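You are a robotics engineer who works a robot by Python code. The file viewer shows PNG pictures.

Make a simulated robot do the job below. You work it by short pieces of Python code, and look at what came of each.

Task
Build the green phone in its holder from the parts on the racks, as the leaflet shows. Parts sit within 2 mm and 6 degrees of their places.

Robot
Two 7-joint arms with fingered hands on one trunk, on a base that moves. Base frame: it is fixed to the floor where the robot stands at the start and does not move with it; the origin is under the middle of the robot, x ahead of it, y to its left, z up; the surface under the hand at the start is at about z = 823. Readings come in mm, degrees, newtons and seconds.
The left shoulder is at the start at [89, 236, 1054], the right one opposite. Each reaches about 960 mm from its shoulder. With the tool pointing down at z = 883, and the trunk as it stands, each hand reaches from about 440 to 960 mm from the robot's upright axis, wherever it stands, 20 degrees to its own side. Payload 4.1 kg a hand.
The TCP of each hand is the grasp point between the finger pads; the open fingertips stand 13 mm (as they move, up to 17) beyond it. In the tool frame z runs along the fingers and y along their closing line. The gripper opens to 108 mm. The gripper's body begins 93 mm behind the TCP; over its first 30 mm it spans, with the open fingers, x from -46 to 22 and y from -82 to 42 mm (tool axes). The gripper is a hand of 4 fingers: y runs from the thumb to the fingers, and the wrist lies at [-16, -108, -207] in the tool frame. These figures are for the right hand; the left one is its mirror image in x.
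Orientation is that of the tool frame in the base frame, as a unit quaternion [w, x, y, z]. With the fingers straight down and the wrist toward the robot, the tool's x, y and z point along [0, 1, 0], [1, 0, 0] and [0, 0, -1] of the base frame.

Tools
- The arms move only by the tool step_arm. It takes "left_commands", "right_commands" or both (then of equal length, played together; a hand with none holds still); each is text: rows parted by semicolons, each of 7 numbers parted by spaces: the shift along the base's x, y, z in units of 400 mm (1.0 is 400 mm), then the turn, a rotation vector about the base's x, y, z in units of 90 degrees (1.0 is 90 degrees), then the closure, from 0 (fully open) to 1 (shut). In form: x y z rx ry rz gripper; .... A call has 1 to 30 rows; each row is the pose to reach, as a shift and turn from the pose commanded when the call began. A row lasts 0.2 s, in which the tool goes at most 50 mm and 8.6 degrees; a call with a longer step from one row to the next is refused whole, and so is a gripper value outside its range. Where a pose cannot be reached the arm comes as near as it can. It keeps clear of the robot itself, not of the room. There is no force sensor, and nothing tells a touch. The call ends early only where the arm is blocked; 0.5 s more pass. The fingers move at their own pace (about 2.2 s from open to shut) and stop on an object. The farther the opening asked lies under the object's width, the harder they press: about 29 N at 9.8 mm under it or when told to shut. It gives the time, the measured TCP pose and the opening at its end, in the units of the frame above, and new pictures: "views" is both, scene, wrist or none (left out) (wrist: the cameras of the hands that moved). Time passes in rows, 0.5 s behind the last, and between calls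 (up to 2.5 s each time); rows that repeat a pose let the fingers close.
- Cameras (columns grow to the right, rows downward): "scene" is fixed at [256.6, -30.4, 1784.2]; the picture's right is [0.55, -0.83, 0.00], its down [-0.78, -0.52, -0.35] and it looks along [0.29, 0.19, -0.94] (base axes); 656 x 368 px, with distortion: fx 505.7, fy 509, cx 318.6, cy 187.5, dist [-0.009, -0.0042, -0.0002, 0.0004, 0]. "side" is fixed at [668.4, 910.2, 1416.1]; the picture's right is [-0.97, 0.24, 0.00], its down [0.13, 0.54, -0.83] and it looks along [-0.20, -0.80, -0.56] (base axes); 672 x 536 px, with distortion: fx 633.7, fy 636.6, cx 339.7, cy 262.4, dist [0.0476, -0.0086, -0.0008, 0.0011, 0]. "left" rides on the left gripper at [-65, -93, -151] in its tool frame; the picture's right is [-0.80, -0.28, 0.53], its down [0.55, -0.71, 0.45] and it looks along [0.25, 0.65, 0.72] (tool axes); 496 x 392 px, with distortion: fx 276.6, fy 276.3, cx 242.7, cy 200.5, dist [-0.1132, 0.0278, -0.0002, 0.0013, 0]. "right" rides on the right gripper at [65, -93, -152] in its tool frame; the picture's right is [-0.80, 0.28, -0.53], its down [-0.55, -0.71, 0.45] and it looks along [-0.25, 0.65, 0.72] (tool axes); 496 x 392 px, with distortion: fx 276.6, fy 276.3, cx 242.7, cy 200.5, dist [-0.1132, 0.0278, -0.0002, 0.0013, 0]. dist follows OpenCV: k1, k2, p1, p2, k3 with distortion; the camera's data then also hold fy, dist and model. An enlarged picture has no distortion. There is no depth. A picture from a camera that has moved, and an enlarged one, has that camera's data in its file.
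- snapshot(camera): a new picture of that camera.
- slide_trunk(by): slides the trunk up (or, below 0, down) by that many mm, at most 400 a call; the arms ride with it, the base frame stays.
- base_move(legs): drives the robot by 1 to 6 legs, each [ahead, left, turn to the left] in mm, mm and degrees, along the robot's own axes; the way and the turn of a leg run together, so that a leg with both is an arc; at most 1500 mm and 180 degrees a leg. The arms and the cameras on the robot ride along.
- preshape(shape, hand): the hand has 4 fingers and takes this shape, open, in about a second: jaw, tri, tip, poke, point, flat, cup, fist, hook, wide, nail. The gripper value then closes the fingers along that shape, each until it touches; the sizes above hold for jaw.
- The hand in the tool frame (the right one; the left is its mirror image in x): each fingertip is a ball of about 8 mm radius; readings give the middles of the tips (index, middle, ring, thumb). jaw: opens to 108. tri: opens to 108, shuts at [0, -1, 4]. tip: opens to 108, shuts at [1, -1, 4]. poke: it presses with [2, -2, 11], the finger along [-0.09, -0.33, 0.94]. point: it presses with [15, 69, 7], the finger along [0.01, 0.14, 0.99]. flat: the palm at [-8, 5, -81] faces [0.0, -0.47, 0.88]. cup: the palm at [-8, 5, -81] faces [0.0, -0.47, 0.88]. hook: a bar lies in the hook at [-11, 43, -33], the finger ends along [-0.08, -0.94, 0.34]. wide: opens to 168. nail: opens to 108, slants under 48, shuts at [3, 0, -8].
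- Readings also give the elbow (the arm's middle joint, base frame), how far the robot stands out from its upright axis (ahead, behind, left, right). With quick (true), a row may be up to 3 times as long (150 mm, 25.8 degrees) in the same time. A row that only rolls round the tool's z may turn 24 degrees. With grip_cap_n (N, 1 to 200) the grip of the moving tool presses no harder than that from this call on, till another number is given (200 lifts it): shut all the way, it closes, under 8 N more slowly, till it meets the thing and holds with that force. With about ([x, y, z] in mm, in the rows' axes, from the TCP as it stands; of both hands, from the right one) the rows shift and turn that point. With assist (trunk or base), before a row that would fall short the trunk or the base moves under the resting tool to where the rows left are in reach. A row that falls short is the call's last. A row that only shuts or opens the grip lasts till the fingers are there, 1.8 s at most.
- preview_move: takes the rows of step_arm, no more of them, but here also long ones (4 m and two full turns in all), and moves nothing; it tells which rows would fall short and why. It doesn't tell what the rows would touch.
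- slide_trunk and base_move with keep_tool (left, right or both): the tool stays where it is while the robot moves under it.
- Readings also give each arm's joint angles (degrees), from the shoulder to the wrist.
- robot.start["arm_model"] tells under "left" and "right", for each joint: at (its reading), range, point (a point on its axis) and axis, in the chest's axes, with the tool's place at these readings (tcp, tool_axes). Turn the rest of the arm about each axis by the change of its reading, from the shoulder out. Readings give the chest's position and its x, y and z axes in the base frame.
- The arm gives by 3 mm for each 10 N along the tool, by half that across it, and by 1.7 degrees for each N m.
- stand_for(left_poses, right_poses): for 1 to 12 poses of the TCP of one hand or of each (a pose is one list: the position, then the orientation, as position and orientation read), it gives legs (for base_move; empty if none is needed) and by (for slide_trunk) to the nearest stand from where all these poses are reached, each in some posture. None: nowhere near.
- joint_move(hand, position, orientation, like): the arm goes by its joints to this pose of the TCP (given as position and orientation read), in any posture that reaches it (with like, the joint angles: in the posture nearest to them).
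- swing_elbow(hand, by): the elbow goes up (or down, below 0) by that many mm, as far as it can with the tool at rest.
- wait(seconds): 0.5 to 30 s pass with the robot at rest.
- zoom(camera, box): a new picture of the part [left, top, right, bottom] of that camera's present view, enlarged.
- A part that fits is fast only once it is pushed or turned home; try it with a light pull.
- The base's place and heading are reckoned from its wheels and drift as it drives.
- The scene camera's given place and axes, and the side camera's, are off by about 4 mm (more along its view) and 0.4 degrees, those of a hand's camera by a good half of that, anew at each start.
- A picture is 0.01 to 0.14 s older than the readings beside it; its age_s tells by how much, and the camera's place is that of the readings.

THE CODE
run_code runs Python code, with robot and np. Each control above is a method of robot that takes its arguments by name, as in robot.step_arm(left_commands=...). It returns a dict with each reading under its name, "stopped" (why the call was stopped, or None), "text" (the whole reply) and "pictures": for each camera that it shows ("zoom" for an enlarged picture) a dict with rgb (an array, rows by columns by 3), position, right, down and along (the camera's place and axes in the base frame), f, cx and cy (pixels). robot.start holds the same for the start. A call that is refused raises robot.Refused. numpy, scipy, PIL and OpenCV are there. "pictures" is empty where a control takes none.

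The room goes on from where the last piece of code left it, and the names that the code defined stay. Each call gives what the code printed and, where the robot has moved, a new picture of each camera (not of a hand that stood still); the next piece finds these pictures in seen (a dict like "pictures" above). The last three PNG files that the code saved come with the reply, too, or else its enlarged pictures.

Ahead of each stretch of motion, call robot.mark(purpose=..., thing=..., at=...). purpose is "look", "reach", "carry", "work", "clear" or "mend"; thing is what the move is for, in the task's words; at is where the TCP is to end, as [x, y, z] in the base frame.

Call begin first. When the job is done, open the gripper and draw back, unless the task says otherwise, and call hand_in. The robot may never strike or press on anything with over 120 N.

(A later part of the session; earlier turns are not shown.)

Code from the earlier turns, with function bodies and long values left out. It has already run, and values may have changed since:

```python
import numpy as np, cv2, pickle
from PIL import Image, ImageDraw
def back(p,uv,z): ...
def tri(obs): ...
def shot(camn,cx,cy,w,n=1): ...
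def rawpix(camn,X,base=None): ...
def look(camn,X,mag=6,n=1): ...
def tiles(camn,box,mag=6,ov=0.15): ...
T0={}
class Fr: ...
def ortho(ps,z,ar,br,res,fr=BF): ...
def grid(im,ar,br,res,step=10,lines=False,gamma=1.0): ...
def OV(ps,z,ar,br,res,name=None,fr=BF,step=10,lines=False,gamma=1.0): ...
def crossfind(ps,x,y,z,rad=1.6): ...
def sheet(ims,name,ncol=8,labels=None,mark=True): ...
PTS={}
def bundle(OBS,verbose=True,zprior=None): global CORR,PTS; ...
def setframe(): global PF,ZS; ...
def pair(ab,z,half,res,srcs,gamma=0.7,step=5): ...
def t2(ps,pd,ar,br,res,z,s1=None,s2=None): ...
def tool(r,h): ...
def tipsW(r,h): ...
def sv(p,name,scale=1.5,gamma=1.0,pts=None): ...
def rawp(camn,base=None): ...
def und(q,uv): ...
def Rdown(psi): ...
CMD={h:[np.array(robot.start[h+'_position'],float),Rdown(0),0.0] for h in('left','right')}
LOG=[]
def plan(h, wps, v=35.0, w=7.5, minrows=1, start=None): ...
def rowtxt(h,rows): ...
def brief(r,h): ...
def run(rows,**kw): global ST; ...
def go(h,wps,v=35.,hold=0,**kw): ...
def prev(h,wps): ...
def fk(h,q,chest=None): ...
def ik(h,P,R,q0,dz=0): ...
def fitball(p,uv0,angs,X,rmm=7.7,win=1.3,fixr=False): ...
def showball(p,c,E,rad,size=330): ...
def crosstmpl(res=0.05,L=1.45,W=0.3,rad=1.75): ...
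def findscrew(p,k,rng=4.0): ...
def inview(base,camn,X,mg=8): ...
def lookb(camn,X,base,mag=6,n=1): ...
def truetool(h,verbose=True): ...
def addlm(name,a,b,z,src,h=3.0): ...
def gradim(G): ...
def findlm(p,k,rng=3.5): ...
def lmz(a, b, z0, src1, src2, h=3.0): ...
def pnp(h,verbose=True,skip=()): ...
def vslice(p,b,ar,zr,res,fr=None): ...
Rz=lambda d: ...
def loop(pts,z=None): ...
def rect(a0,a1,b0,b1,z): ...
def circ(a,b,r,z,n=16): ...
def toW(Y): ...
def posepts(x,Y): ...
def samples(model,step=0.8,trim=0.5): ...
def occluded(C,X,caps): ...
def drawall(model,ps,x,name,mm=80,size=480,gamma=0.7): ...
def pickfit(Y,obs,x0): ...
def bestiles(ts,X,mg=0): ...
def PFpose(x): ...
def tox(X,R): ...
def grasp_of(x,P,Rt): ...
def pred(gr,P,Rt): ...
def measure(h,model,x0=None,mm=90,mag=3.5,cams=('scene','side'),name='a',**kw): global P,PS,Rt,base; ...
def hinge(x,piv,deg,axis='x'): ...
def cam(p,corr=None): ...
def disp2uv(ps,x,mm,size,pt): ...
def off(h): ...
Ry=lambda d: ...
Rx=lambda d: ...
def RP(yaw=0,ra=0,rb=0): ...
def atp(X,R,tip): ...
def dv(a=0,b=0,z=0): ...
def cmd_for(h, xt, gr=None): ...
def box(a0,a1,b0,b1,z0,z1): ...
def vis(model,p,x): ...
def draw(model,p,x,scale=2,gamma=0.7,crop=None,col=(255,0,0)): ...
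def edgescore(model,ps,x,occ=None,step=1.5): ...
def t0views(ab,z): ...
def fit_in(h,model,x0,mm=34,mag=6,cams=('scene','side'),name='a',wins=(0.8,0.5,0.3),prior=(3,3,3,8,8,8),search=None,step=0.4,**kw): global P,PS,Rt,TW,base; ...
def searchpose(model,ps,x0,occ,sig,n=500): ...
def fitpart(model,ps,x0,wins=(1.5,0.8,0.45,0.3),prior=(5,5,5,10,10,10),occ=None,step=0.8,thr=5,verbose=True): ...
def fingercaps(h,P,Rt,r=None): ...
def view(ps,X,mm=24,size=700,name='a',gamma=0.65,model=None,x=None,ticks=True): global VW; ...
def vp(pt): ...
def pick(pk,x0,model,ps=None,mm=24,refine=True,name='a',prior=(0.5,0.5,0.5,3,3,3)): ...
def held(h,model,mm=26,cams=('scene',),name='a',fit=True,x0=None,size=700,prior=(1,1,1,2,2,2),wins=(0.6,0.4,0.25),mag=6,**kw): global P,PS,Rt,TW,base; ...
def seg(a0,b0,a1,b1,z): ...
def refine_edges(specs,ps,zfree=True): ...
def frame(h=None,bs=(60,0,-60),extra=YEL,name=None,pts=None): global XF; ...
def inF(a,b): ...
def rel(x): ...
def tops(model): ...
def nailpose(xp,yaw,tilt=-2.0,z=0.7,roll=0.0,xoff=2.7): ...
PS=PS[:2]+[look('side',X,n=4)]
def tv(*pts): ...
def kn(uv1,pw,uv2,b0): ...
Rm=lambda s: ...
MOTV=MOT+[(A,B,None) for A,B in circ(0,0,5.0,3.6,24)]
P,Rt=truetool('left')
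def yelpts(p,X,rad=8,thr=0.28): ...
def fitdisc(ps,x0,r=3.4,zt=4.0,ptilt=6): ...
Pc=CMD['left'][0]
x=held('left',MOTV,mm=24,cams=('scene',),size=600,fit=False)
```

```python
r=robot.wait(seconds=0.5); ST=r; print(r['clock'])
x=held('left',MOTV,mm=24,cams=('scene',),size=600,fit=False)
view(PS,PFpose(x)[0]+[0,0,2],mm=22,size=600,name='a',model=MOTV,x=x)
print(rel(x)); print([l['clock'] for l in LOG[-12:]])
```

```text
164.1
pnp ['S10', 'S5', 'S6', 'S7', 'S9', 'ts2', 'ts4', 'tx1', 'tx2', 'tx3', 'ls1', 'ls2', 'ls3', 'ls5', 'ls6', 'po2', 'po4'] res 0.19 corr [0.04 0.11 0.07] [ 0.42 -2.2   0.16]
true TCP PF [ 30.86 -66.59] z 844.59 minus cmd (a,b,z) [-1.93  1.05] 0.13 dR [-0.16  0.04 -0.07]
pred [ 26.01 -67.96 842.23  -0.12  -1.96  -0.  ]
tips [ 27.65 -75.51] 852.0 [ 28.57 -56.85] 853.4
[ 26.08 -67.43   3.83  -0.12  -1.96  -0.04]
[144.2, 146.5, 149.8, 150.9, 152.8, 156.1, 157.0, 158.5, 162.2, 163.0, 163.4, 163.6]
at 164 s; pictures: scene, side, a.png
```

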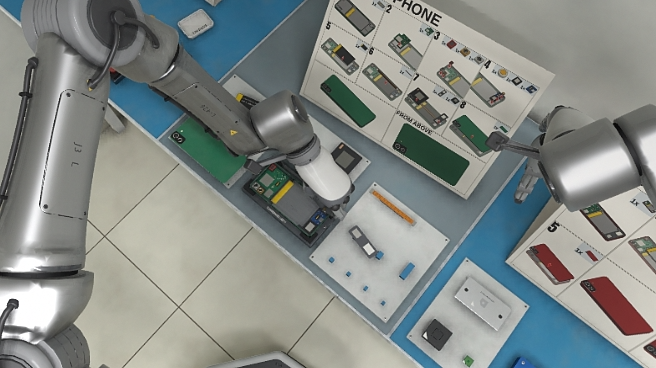

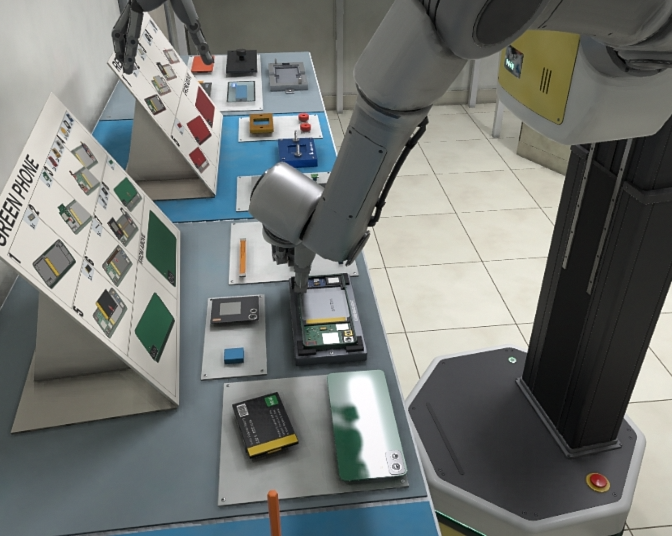

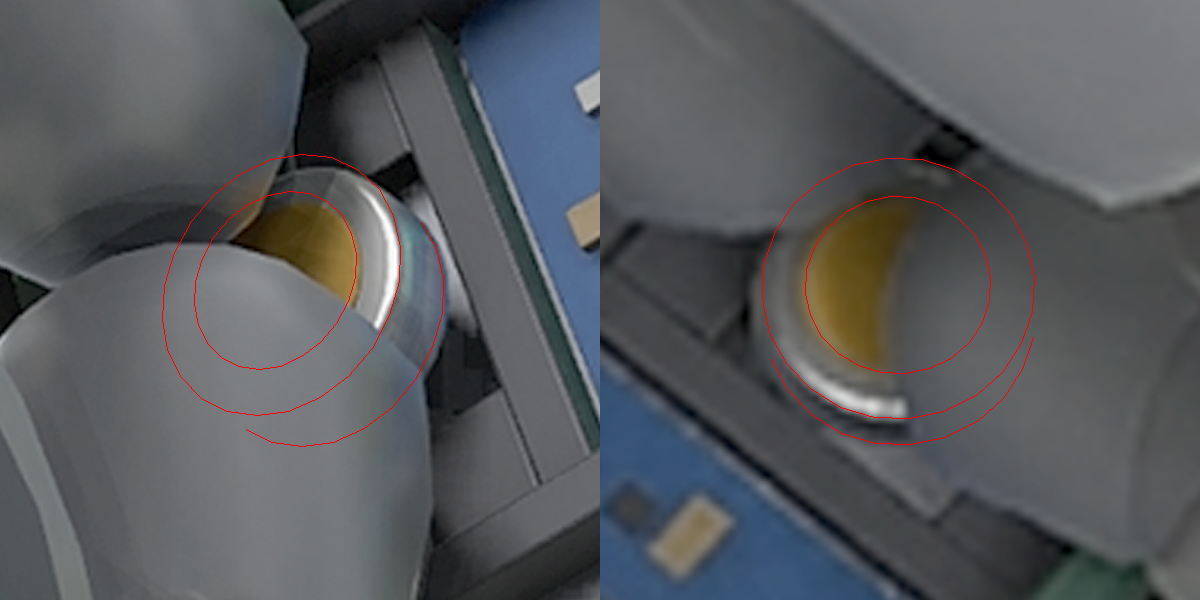

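```python
Pc=CMD['left'][0]
go('left',[(Pc+dv(0.45,-0.45,0.3),None,None,2)],hold=1)
x=held('left',MOTV,mm=24,cams=('scene',),size=600,fit=False)
view(PS,PFpose(x)[0]+[0,0,2],mm=22,size=600,name='a',model=MOTV,x=x)
frame('left',pts=[(-25,-70),(-25,-40),(0,-79)]); print(rel(x))
```

```text
left t 164.6 stop None P [534.6 127.2 846.7] PF [ 33.03 -69.26] dP [-0.35 -1.14  1.94] dR [-0.17  0.11 -0.07] open 1.1 g 1.000 tips [-3.2, 9.2, -7.1] [-2.3, -9.4, -9.2]
pnp ['S10', 'S5', 'S6', 'S7', 'S9', 'ts2', 'ts4', 'tx1', 'tx2', 'tx3', 'ls1', 'ls2', 'ls3', 'ls5', 'ls6', 'po2', 'po4', 'po5'] res 0.15 corr [ 0.11  0.07 -0.04] [ 2.43 -1.74  1.09]
true TCP PF [ 31.44 -67.32] z 844.89 minus cmd (a,b,z) [-1.79  0.78] 0.14 dR [-0.14  0.05 -0.08]
pred [ 26.6  -68.68 842.53  -0.11  -1.95  -0.  ]
tips [ 28.23 -76.24] 852.3 [ 29.16 -57.58] 853.7
pose [ -0.1   -0.54 838.39   0.    -0.     0.05] n [547, 717, 469, 206, 201, 141] inl 0.77
[ 26.64 -68.17   4.13  -0.11  -1.95  -0.05]
at 165 s; pictures: scene, side, a.png
```

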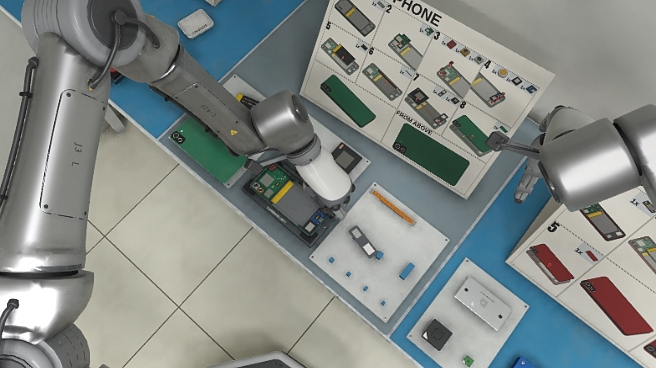

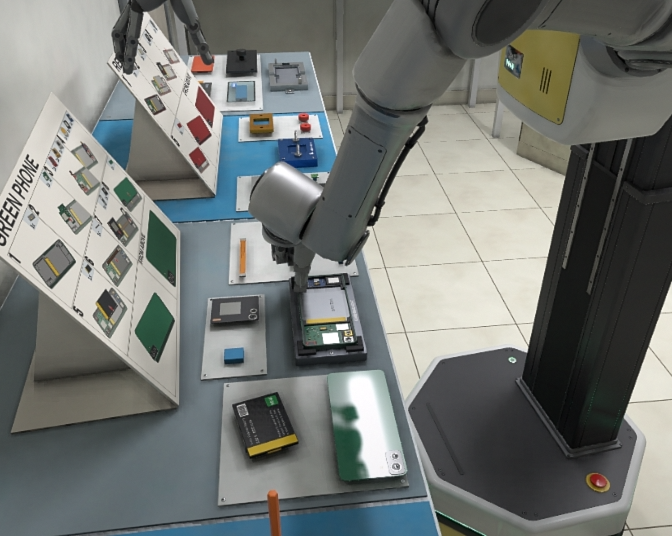

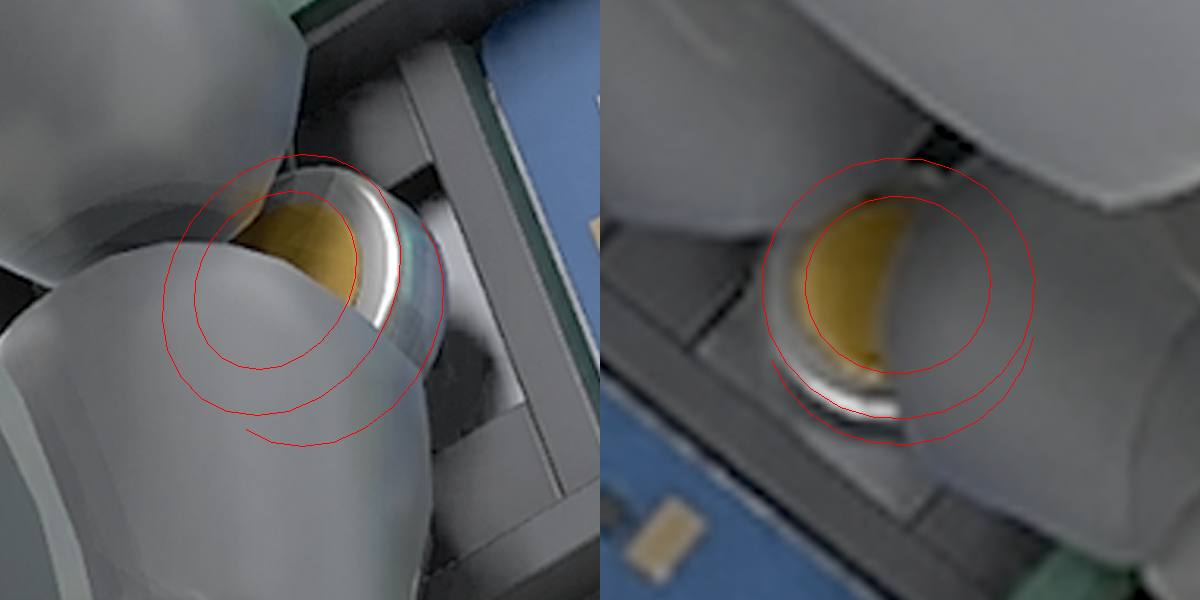

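```python
Pc=CMD['left'][0]
robot.mark(purpose='clear',thing='motor',at=[float(v) for v in Pc+dv(0,0,7)])
go('left',[(Pc,None,0.93),(None,None,None),(Pc+dv(0,0,7),None,None,3.5)],hold=0)
x=held('left',MOTV,mm=26,cams=('scene',),size=700,fit=False,x0=[26.45,-68.3,838.4,0,0,0])
frame('left',pts=[(-25,-70),(-25,-40),(0,-79)])
x=fitdisc(PS[:2],x,ptilt=10); print(rel(x))
```

```text
left t 166.5 stop None P [534.3 128.2 853. ] PF [ 32.6  -68.31] dP [-0.65 -0.14  1.24] dR [-0.18 -0.   -0.07] open 8.0 g 0.930 tips [-2.5, 12.4, -6.8] [-1.7, -11.3, -9.0]
pnp ['S10', 'S5', 'S6', 'S9', 'ts2', 'ts4', 'tx1', 'tx2', 'tx3', 'ls1', 'ls2', 'ls3', 'ls5', 'ls6'] res 0.09 corr [ 0.12  0.07 -0.07] [-0.48 -2.31 -0.01]
true TCP PF [ 31.55 -67.85] z 852.29 minus cmd (a,b,z) [-1.68  0.25] 0.53 dR [-0.11 -0.   -0.05]
pred [ 26.45 -68.3  838.4    0.     0.     0.  ]
tips [ 29.04 -79.99] 859.5 [ 29.86 -56.22] 860.9
pose [ -0.11  -0.5  838.39   0.    -0.     0.04] n [550, 723, 476, 213, 206, 157] inl 0.74
disc [ 26.56 -68.29 838.02   0.28   1.33] n [180, 80] inl 0.82
[ 26.63 -67.81  -0.38   0.28   1.33  -0.04]
at 167 s; pictures: scene, left, side, a.png
```

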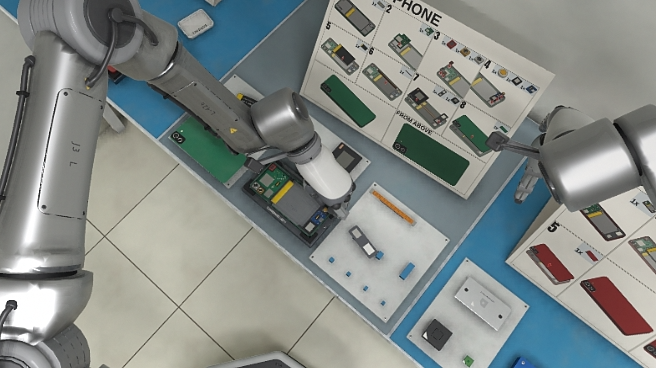

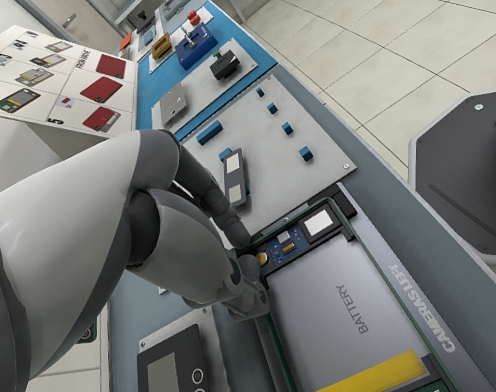

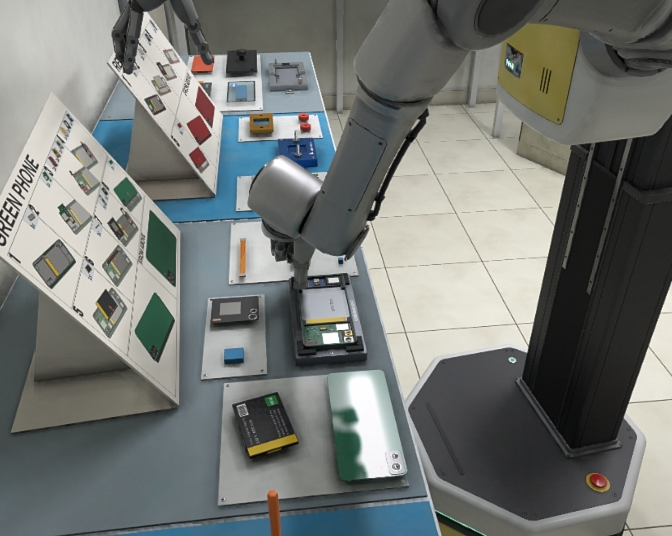

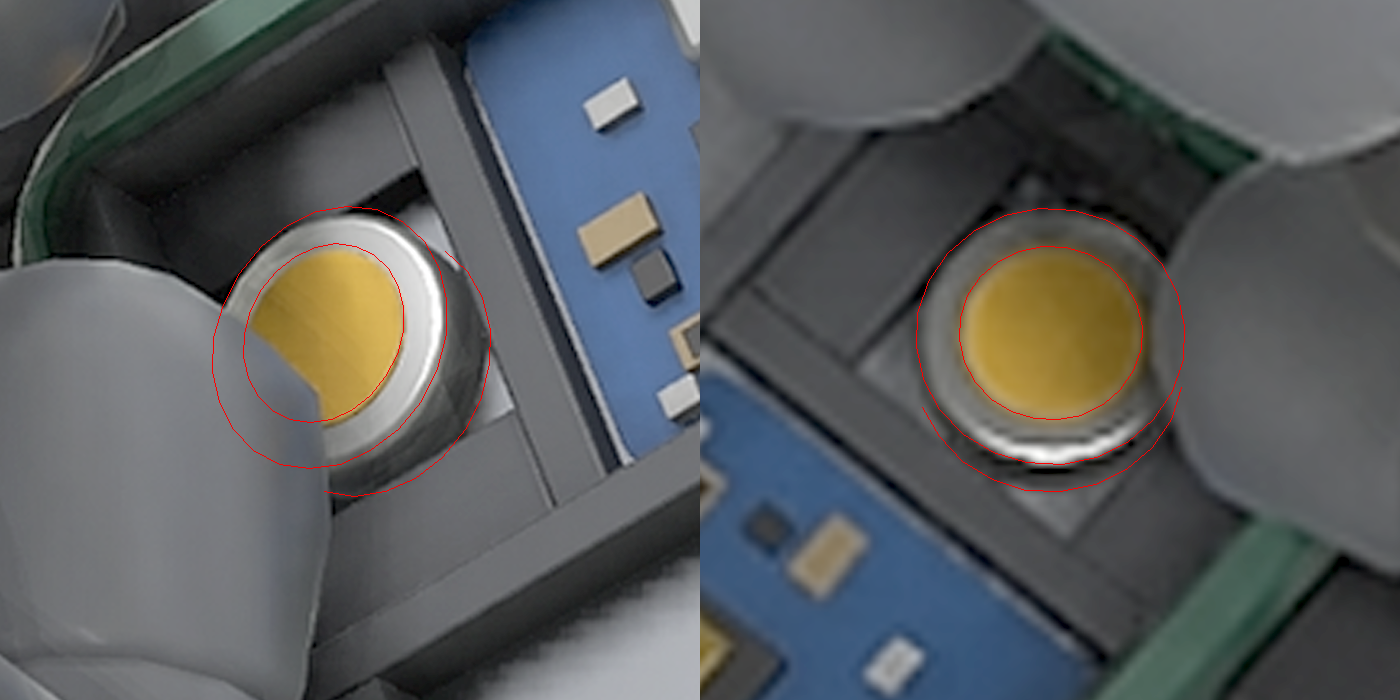

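```python
for r in LOG:
    if r['left_shape']=='tri': print(r['clock'],r['left_opening'],r['left_fingertips'])
BT=Frame if False else None
ims=T0['scene']
im=OV(ims,838.5,(45,140),(145,250),0.1,'a',fr=PF,step=10,gamma=0.6)
pv=[look('side',PF.w(92,198,836),mag=5,n=3)]
sv(pv[0],'b',scale=1.8,gamma=0.6)
print([ (k,PF.l(PTS[k]),PTS[k][2]) for k in PTS if k.startswith('bt')])
```

```text
30.9 64.2 [[-8.8, 39.6, 5.5], [9.8, 38.6, 3.6], [26.6, -8.4, -60.1], [3.7, -39.9, 2.9]]
32.4 58.9 [[-8.0, 37.1, 5.4], [9.7, 36.8, 3.5], [26.6, -8.4, -60.1], [3.3, -37.7, 3.1]]
34.6 44.6 [[-11.3, 30.7, 4.2], [9.8, 30.8, 4.8], [27.0, -7.2, -67.4], [1.5, -29.1, 3.5]]
35.9 37.4 [[-9.9, 26.3, 3.6], [9.6, 27.9, 4.7], [27.0, -6.2, -69.8], [1.1, -23.3, 3.5]]
39.9 103.2 [[-9.3, 61.4, 4.6], [10.0, 62.0, 4.3], [26.6, -8.2, -60.5], [7.2, -61.4, 2.1]]
41.2 103.2 [[-9.3, 61.4, 4.6], [10.0, 62.0, 4.3], [26.6, -8.2, -60.5], [7.2, -61.4, 2.1]]
43.3 106.4 [[-9.3, 61.4, 4.6], [10.0, 62.0, 4.3], [26.6, -8.2, -60.5], [7.2, -61.4, 2.1]]
46.2 57.8 [[-9.3, 36.1, 3.7], [9.3, 36.8, 3.8], [26.5, -8.1, -58.5], [3.8, -36.3, 2.7]]
48.0 42.7 [[-9.3, 28.2, 3.9], [8.6, 30.7, 4.3], [27.7, -6.6, -67.0], [1.5, -28.4, 3.6]]
49.1 42.5 [[-9.3, 28.2, 3.9], [8.6, 30.7, 4.3], [27.5, -6.1, -69.8], [1.5, -28.4, 3.6]]
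51.9 42.1 [[-8.7, 29.3, 5.1], [8.6, 30.7, 4.3], [27.0, -5.7, -65.8], [2.1, -29.6, 2.7]]
52.7 42.1 [[-8.7, 29.3, 5.1], [8.6, 30.7, 4.3], [27.0, -5.7, -65.8], [2.1, -29.6, 2.7]]
53.0 42.1 [[-8.7, 29.3, 5.1], [8.6, 30.7, 4.3], [27.0, -5.7, -65.8], [2.1, -29.6, 2.7]]
53.7 42.1 [[-8.7, 29.3, 5.1], [8.6, 30.7, 4.3], [27.0, -5.7, -65.8], [2.1, -29.6, 2.7]]
55.1 55.7 [[-9.2, 36.2, 4.2], [7.8, 35.7, 4.5], [27.0, -8.0, -60.0], [3.0, -35.0, 2.8]]
59.1 14.2 [[-9.4, 14.5, 3.4], [8.5, 15.5, 4.6], [27.0, -8.0, -60.0], [0.1, -14.0, 2.5]]
61.0 5.8 [[-9.3, 9.6, 4.4], [9.2, 10.4, 3.6], [27.0, -8.0, -60.0], [-1.2, -9.1, 2.5]]
62.4 31.1 [[-9.0, 23.6, 3.6], [9.6, 23.0, 3.2], [27.0, -8.0, -60.0], [1.1, -24.9, 2.9]]
[('bt1', array([ 73.24, 172.54]), np.float64(838.4960255981227)), ('bt2', array([ 75.74, 158.54]), np.float64(838.5310530225908)), ('bt3', array([ 88.68, 161.56]), np.float64(838.4909200465918)), ('bt4', array([ 85.69, 175.57]), np.float64(838.4375880526636)), ('bt5', array([111.65, 183.57]), np.float64(838.4263100275914)), ('bt6', array([122.66, 169.58]), np.float64(838.42598174687)), ('bt7', array([ 56.73, 221.48]), np.float64(838.525626314812))]
at 167 s; pictures: a.png, b.png
```

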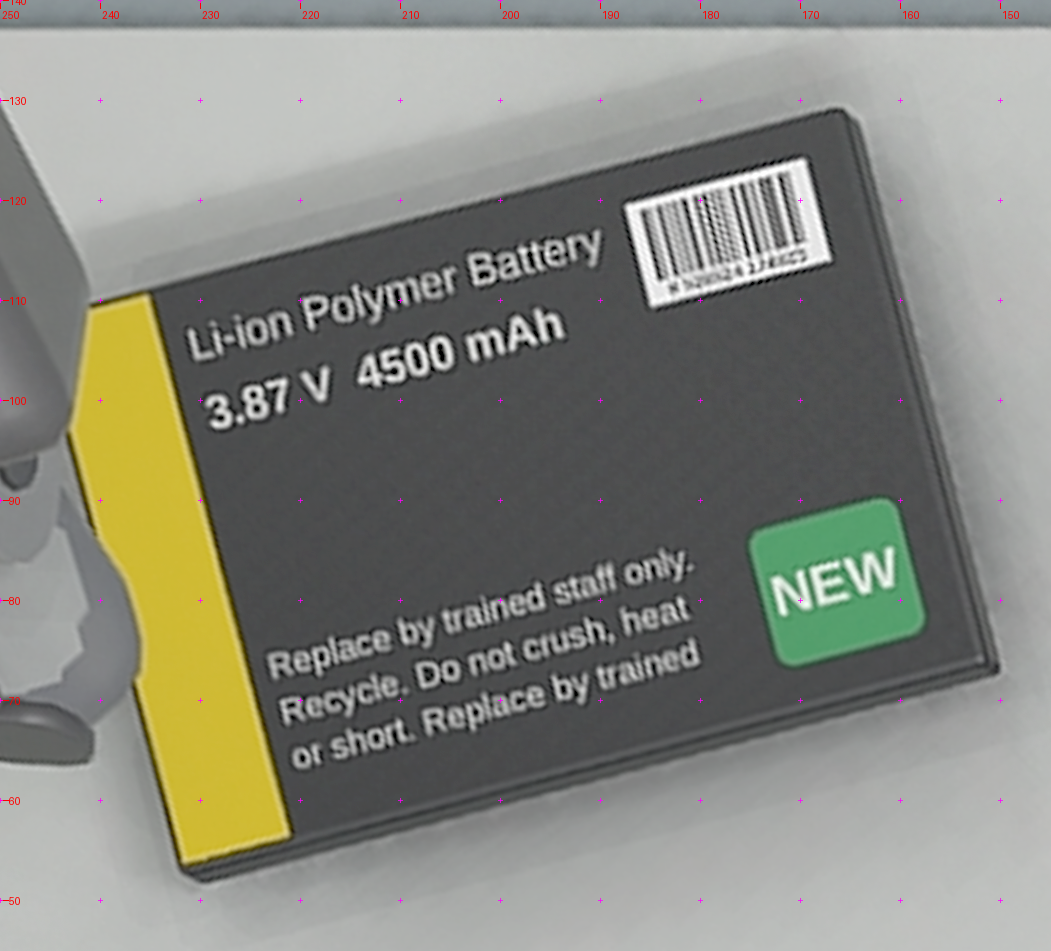

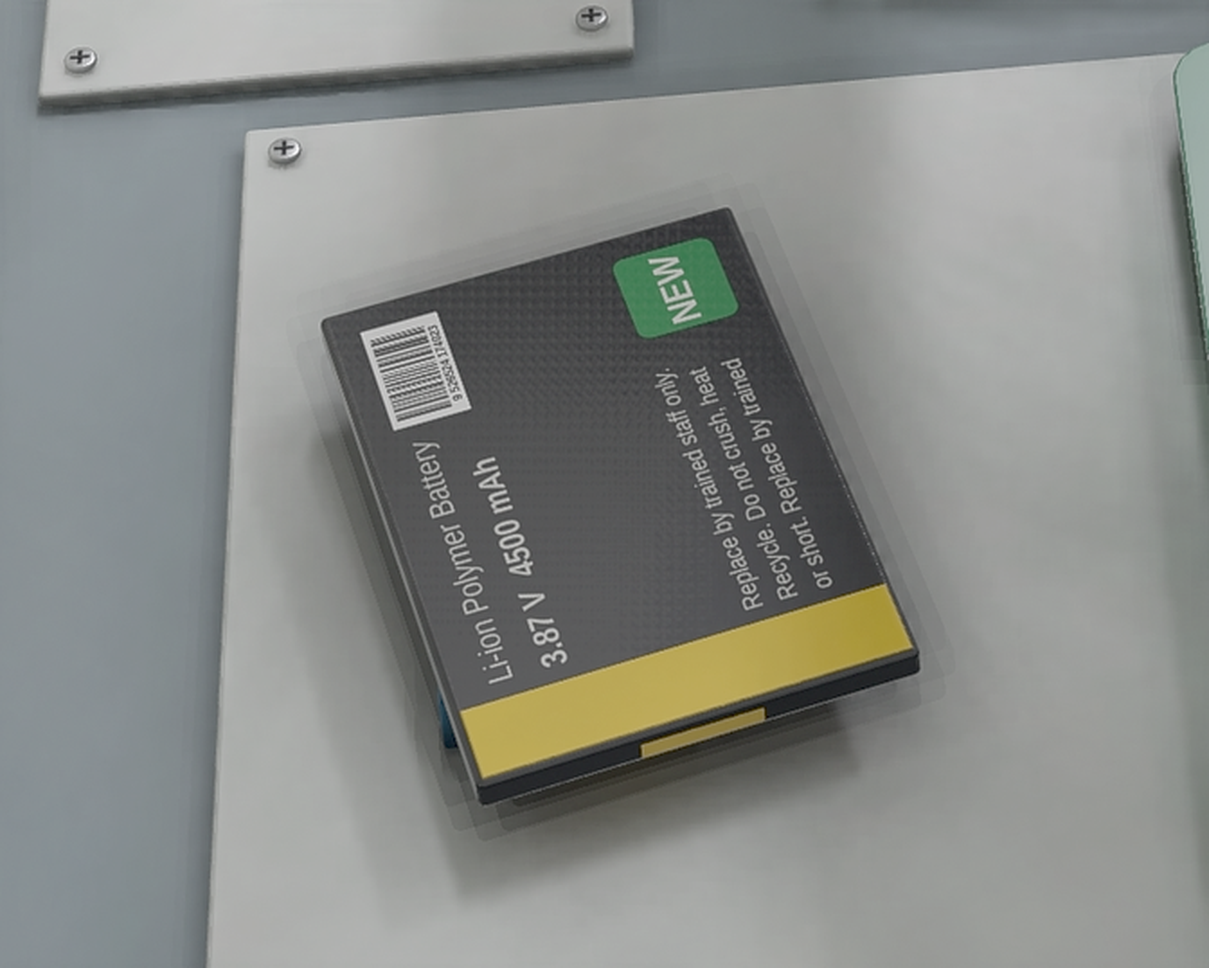

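```python
c=np.array([91.35,198.8]); Rb=Rz(14.7)[:2,:2]
for q in[(119.8,187.6),(124.4,169.5),(113.9,166.8),(109.2,184.9),(110.8,235.1),(56.6,220.9),(53.6,231.8),(86.8,175.4),(90.6,160.7),(77,157),(73,171.7)]:
    print(Rb.T@(np.array(q)-c))
zt=4.92
BAT=box(-28.9,28.9,-41.8,41.8,0,4.8)+[(A,B,None) for A,B in rect(13.7,24.6,-36.7,-18.0,zt)+rect(-28.0,28.0,30.2,41.4,zt)]
BAT+=[(np.array(A,float),np.array(B,float),None) for A,B in[((-10.35,-35,zt),(-10.35,-23.3,zt)),((-24.55,-35,zt),(-24.55,-23.3,zt)),((-23,-36.7,zt),(-12,-36.7,zt)),((-23,-21.55,zt),(-12,-21.55,zt))]]
pb=[look('scene',PF.w(85,180,838),n=2),pv[0]]+t0views((91,199),838)[:1]
XBT=fitpart(BAT,pb[1:],[91.35,198.8,833.6,0,0,14.7],wins=(0.8,0.5,0.3),prior=(1,1,0.2,0.2,0.2,1),step=0.8)
view(pb[1:],PF.w(91,199,838),mm=110,size=900,name='a',gamma=0.6,model=BAT,x=XBT)
pq=[look('scene',PF.w(-20,-45,842),n=3),look('scene',PF.w(-15,25,842),n=3),look('scene',PF.w(20,25,842),n=3)]
OV(pq,843.7,(-42,42),(-62,40),0.08,'b',fr=PF,step=5,gamma=0.55)
```

```text
[ 24.68 -18.05]
[ 24.53 -36.73]
[ 13.69 -36.67]
[ 13.74 -17.97]
[28.02 30.18]
[-28.    30.19]
[-28.14  41.5 ]
[-10.34 -21.48]
[-10.39 -36.66]
[-24.49 -36.79]
[-24.63 -21.56]
pose [ 91.37 198.9  833.49   0.24   0.46  14.73] n [736, 669] inl 0.69
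at 167 s; pictures: a.png, b.png
```

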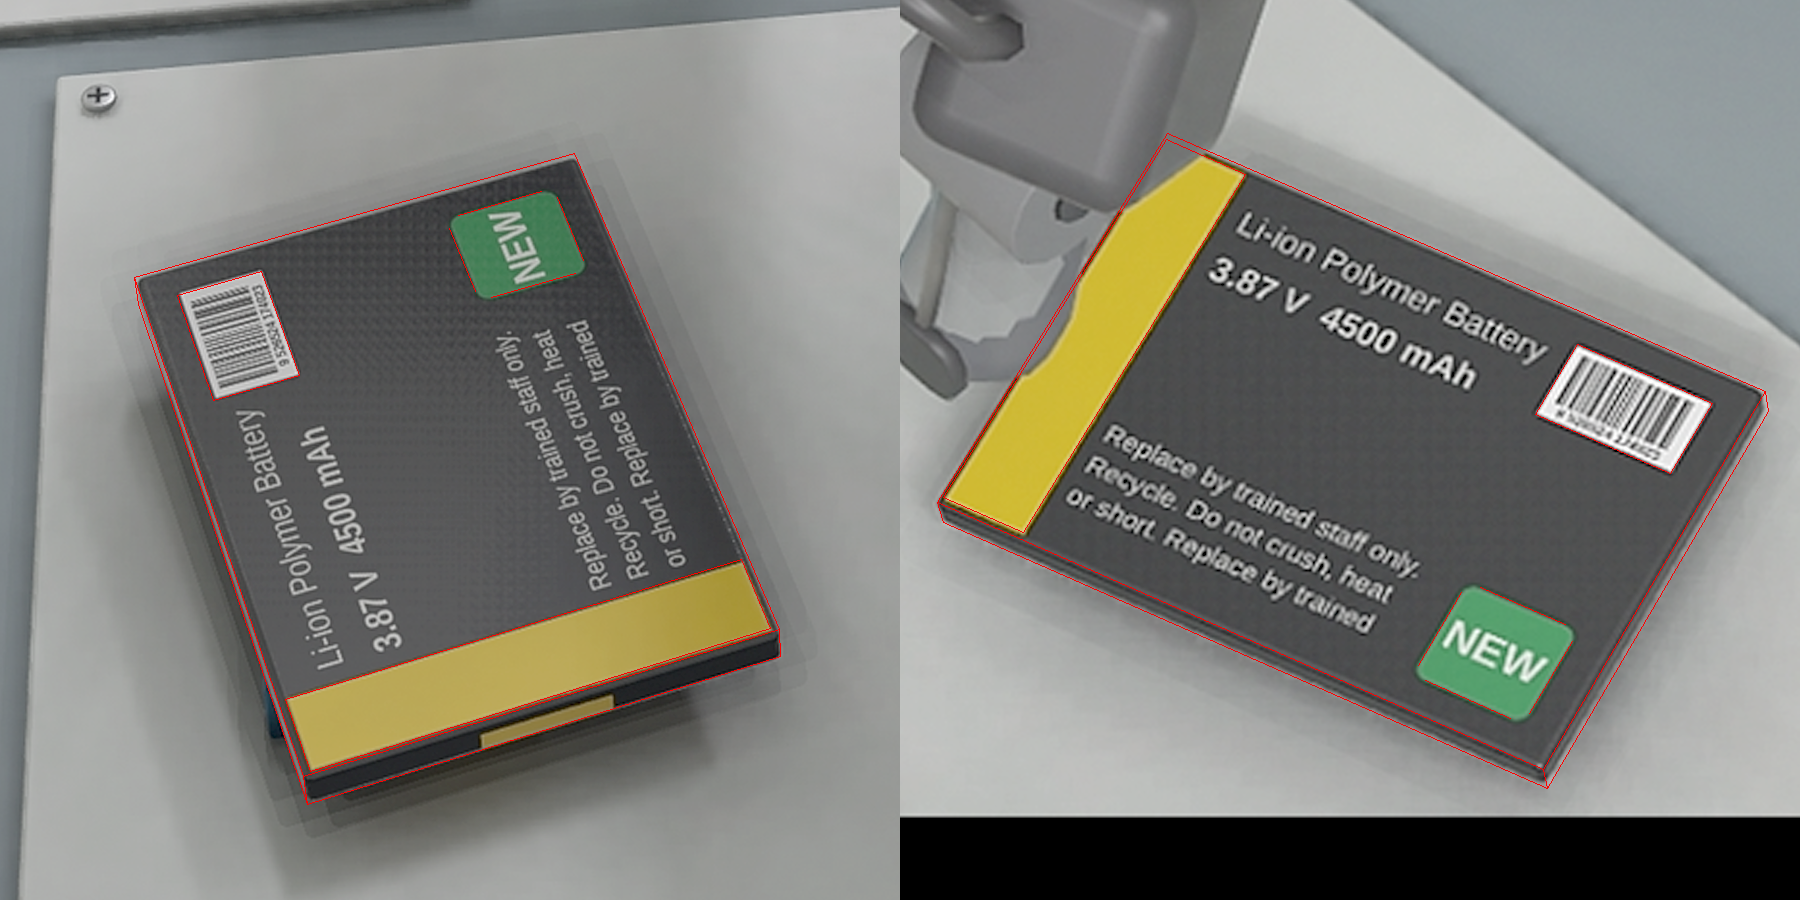

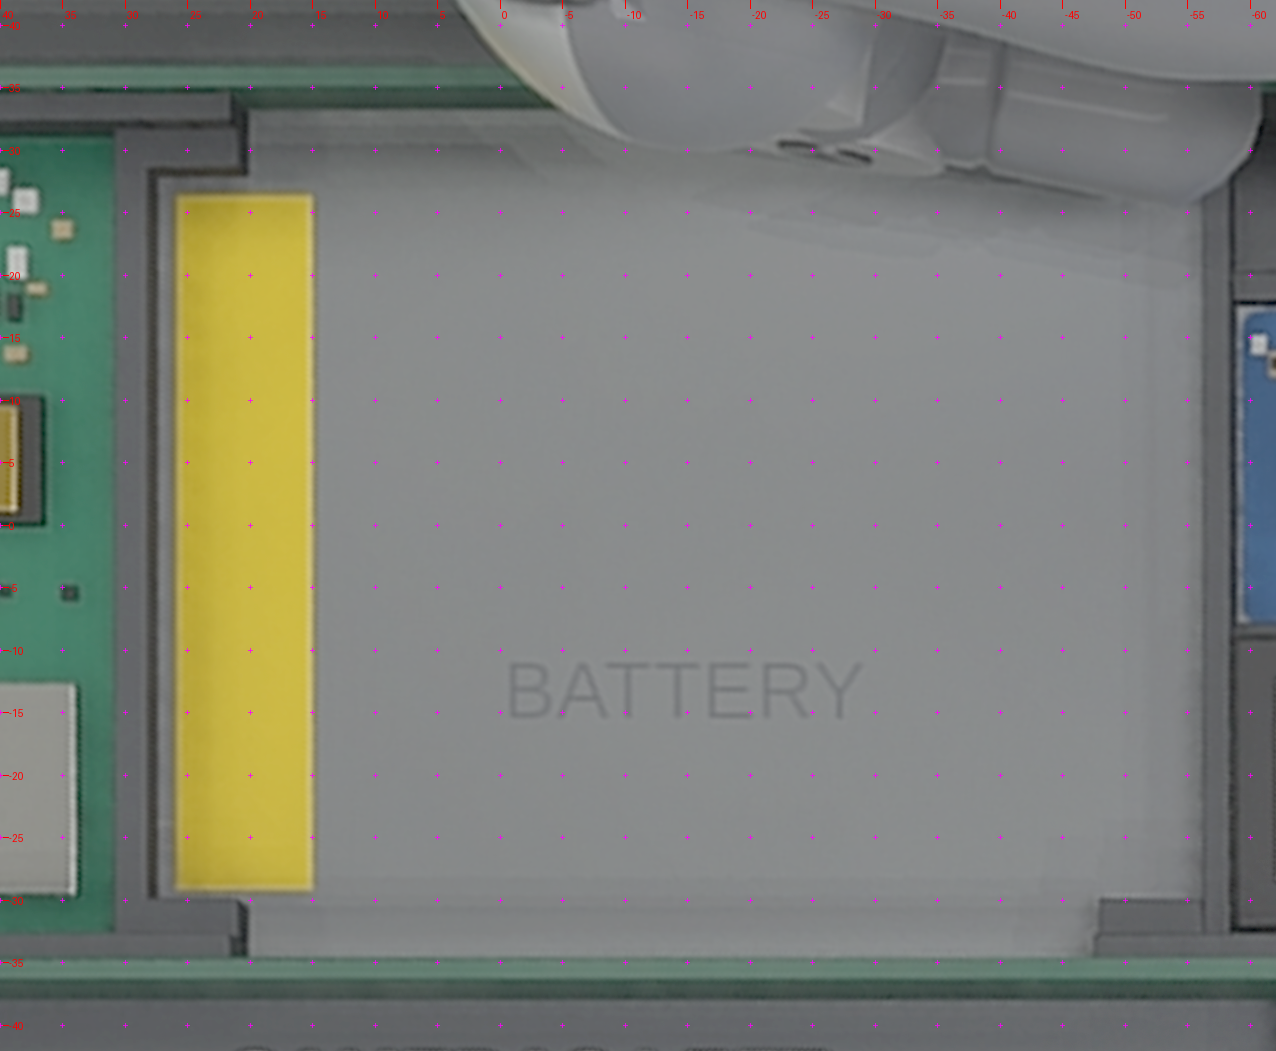

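```python
Pc=CMD['left'][0]
Pp=Pc+dv(-3.8,-10.8,-11.0)
robot.mark(purpose='work',thing='motor',at=[float(v) for v in Pp])
go('left',[(Pp+dv(0,0,7),None,None,8),(Pp,None,None,2.4)],hold=0,grip_cap_n=5)
base=pnp('left');P,Rt=truetool('left')
XBT[2:5]=[833.6,0,0]
def tripose(xp,yaw,zc,xoff=2.5,tilt=1.1,yoff=0.0):
    R=Rz(PF.ang+yaw)@Ry(tilt)@Rdown(0)
    return PF.w(xp[0],xp[1],xp[2]+zc)-R@np.array([xoff,yoff,3.5]),R
Tg,Rg=tripose(XBT,XBT[5]-90,3.9,tilt=-1.1)
print([(Tg+Rg@np.array(t))[2] for t in([-9.2,48,4.6],[9.3,49,4.3],[5,-49,2.5])])
robot.mark(purpose='reach',thing='battery',at=[float(v) for v in Tg])
go('left',[(Pp+dv(0,0,8),None,None,8),(Pp+dv(5,20,35),None,None,25),(PF.w(55,60,895),Rg,None,40)],hold=0)
r=robot.preshape(shape='tri',hand='left'); ST=r; CMD['left'][2]=0.0
Ph=Tg+dv(1.5,0,22)
go('left',[(Ph+dv(-4,-15,22),Rg,0.03,38),(Ph+dv(0,0,6),Rg,0.05,16),(Ph,None,None,6)],hold=0)
x=measure('left',BAT,x0=XBT,mm=130,mag=2.5)
print('err',PF.l(P)-PF.l(Tg),P[2]-Tg[2])
```

```text
left t 168.0 stop None P [529.7 118.4 843.6] PF [ 29.28 -78.61] dP [-0.12  0.3   2.84] dR [-0.18 -0.   -0.07] open 8.4 g 0.930 tips [-2.6, 12.8, -6.5] [-1.7, -11.3, -9.0]
pnp ['H2', 'S10', 'S5', 'S6', 'S7', 'S9', 'ts2', 'ts4', 'tx1', 'tx2', 'tx3', 'ls1', 'ls2', 'ls3', 'ls6', 'po2', 'po4', 'po5'] res 0.16 corr [ 0.12  0.06 -0.01] [ 1.85 -0.97  0.19]
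true TCP PF [ 27.6  -78.34] z 842.05 minus cmd (a,b,z) [-1.83  0.56] 1.30 dR [-0.12  0.02 -0.05]
[np.float64(837.3216799518513), np.float64(837.6408221078875), np.float64(837.5591410345369)]
left t 170.5 stop None P [570.9 251.4 897.4] PF [53.31 58.53] dP [-1.86 -1.24  2.4 ] dR [ 0.06  0.08 -0.01] open 7.6 g 0.930 tips [-2.6, 12.8, -6.5] [-1.7, -11.3, -9.0]
left t 173.3 stop None P [624.8 383.8 864.5] PF [ 90.02 196.69] dP [-0.62 -1.58  1.5 ] dR [-0.05  0.07 -0.01] open 102.3 g 0.050 tips [-9.9, 59.1, 4.0] [7.2, -59.3, 3.2]
pnp ['S3', 'S4', 'S6', 'S7', 'ts1', 'ts2', 'ts3', 'ts4', 'ts5', 'bt1', 'bt2', 'bt3', 'bt4', 'bt5', 'bt6', 'bt7', 'tx1', 'tx2', 'tx3', 'ls1', 'ls2', 'ls3', 'ls4', 'ls5', 'ls6', 'H1', 'po4'] res 0.20 corr [0.11 0.13 0.  ] [ 0.72 -0.94  0.75]
true TCP PF [ 88.5  198.15] z 863.35 minus cmd (a,b,z) [-1.93 -0.18] 0.35 dR [-0.03  0.1   0.06]
pred [ 91.37 198.9  833.6    0.     0.    14.73]
pose [ 91.41 199.09 833.51   0.55   0.37  14.75] n [577, 496, 506] inl 0.71
err [-0.43 -0.18] 22.35322211127766
at 173 s; pictures: scene, left, side, a.png
```

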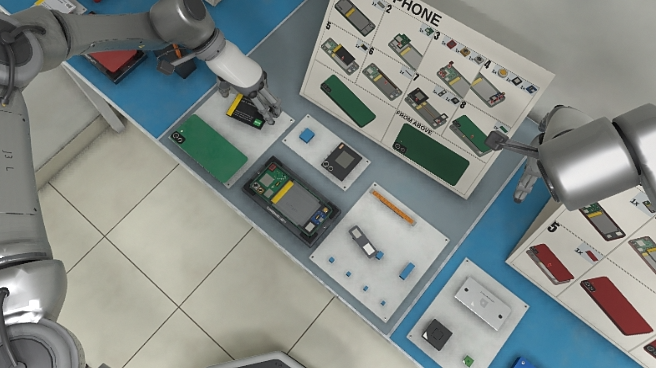

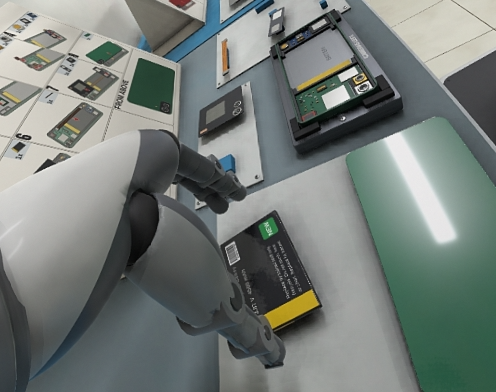

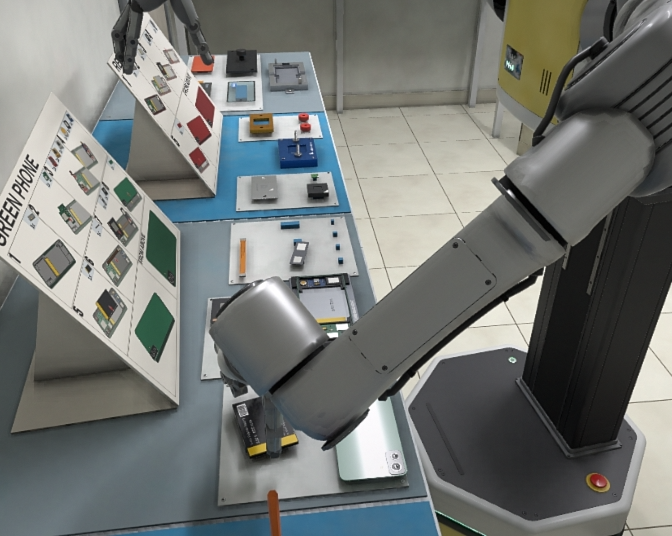

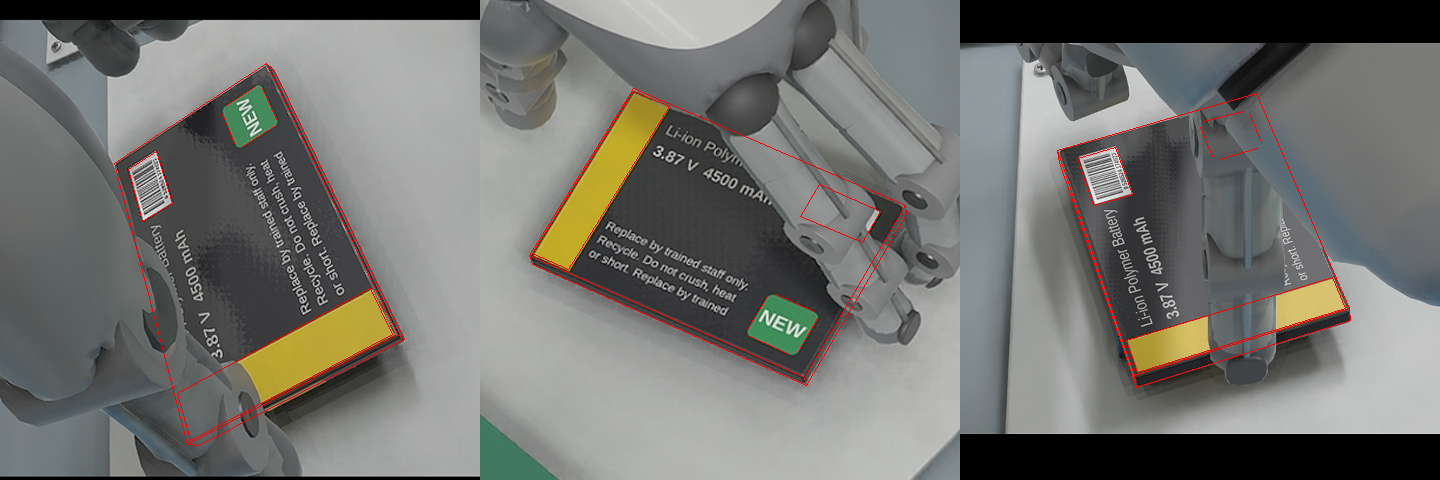

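```python
pq=[look('scene',PF.w(a,b,842),n=3) for b in(-55,0,55) for a in(-15,15)]
OV(pq,841.5,(-42,42),(-88,88),0.1,'c',fr=PF,step=10,gamma=0.6)
Pg=CMD['left'][0]-(P-Tg)+dv(0,0,-0.3)
go('left',[(Pg+dv(0,0,6),None,0.10,8),(Pg,None,0.13,3)],hold=0)
base=pnp('left');P,Rt=truetool('left'); print('err',PF.l(P)-PF.l(Tg),P[2]-Tg[2])
TW=P+np.array(ST['left_fingertips'])@Rt.T; print(TW[:,2])
p1=lookb('left',PF.w(104,150,837),base,mag=4,n=2); p2=look('side',PF.w(79,247,837),n=2)
Image.fromarray(np.hstack([sv(p1,None,536/p1['rgb'].shape[0],0.7)[:536],sv(p2,None,536/p2['rgb'].shape[0],0.7)[:536]])).save('b.png')
```

```text
left t 174.6 stop None P [626.8 385.9 842.2] PF [ 91.74 199.03] dP [0.93 0.4  1.85] dR [-0.05  0.07 -0.01] open 95.5 g 0.130 tips [-9.2, 53.6, 5.3] [5.8, -54.0, 2.7]
pnp ['S3', 'S4', 'S6', 'S7', 'ts1', 'ts5', 'bt1', 'bt2', 'bt3', 'bt4', 'bt5', 'bt7', 'H1'] res 0.19 corr [0.05 0.14 0.01] [ 1.88 -3.21  0.37]
true TCP PF [ 89.28 198.62] z 841.17 minus cmd (a,b,z) [-1.58  0.11] 0.83 dR [0.01 0.03 0.1 ]
err [0.35 0.29] 0.1720610763585455
[836.89 837.68 900.92 837.45]
at 175 s; pictures: scene, left, side, c.png, b.png
```

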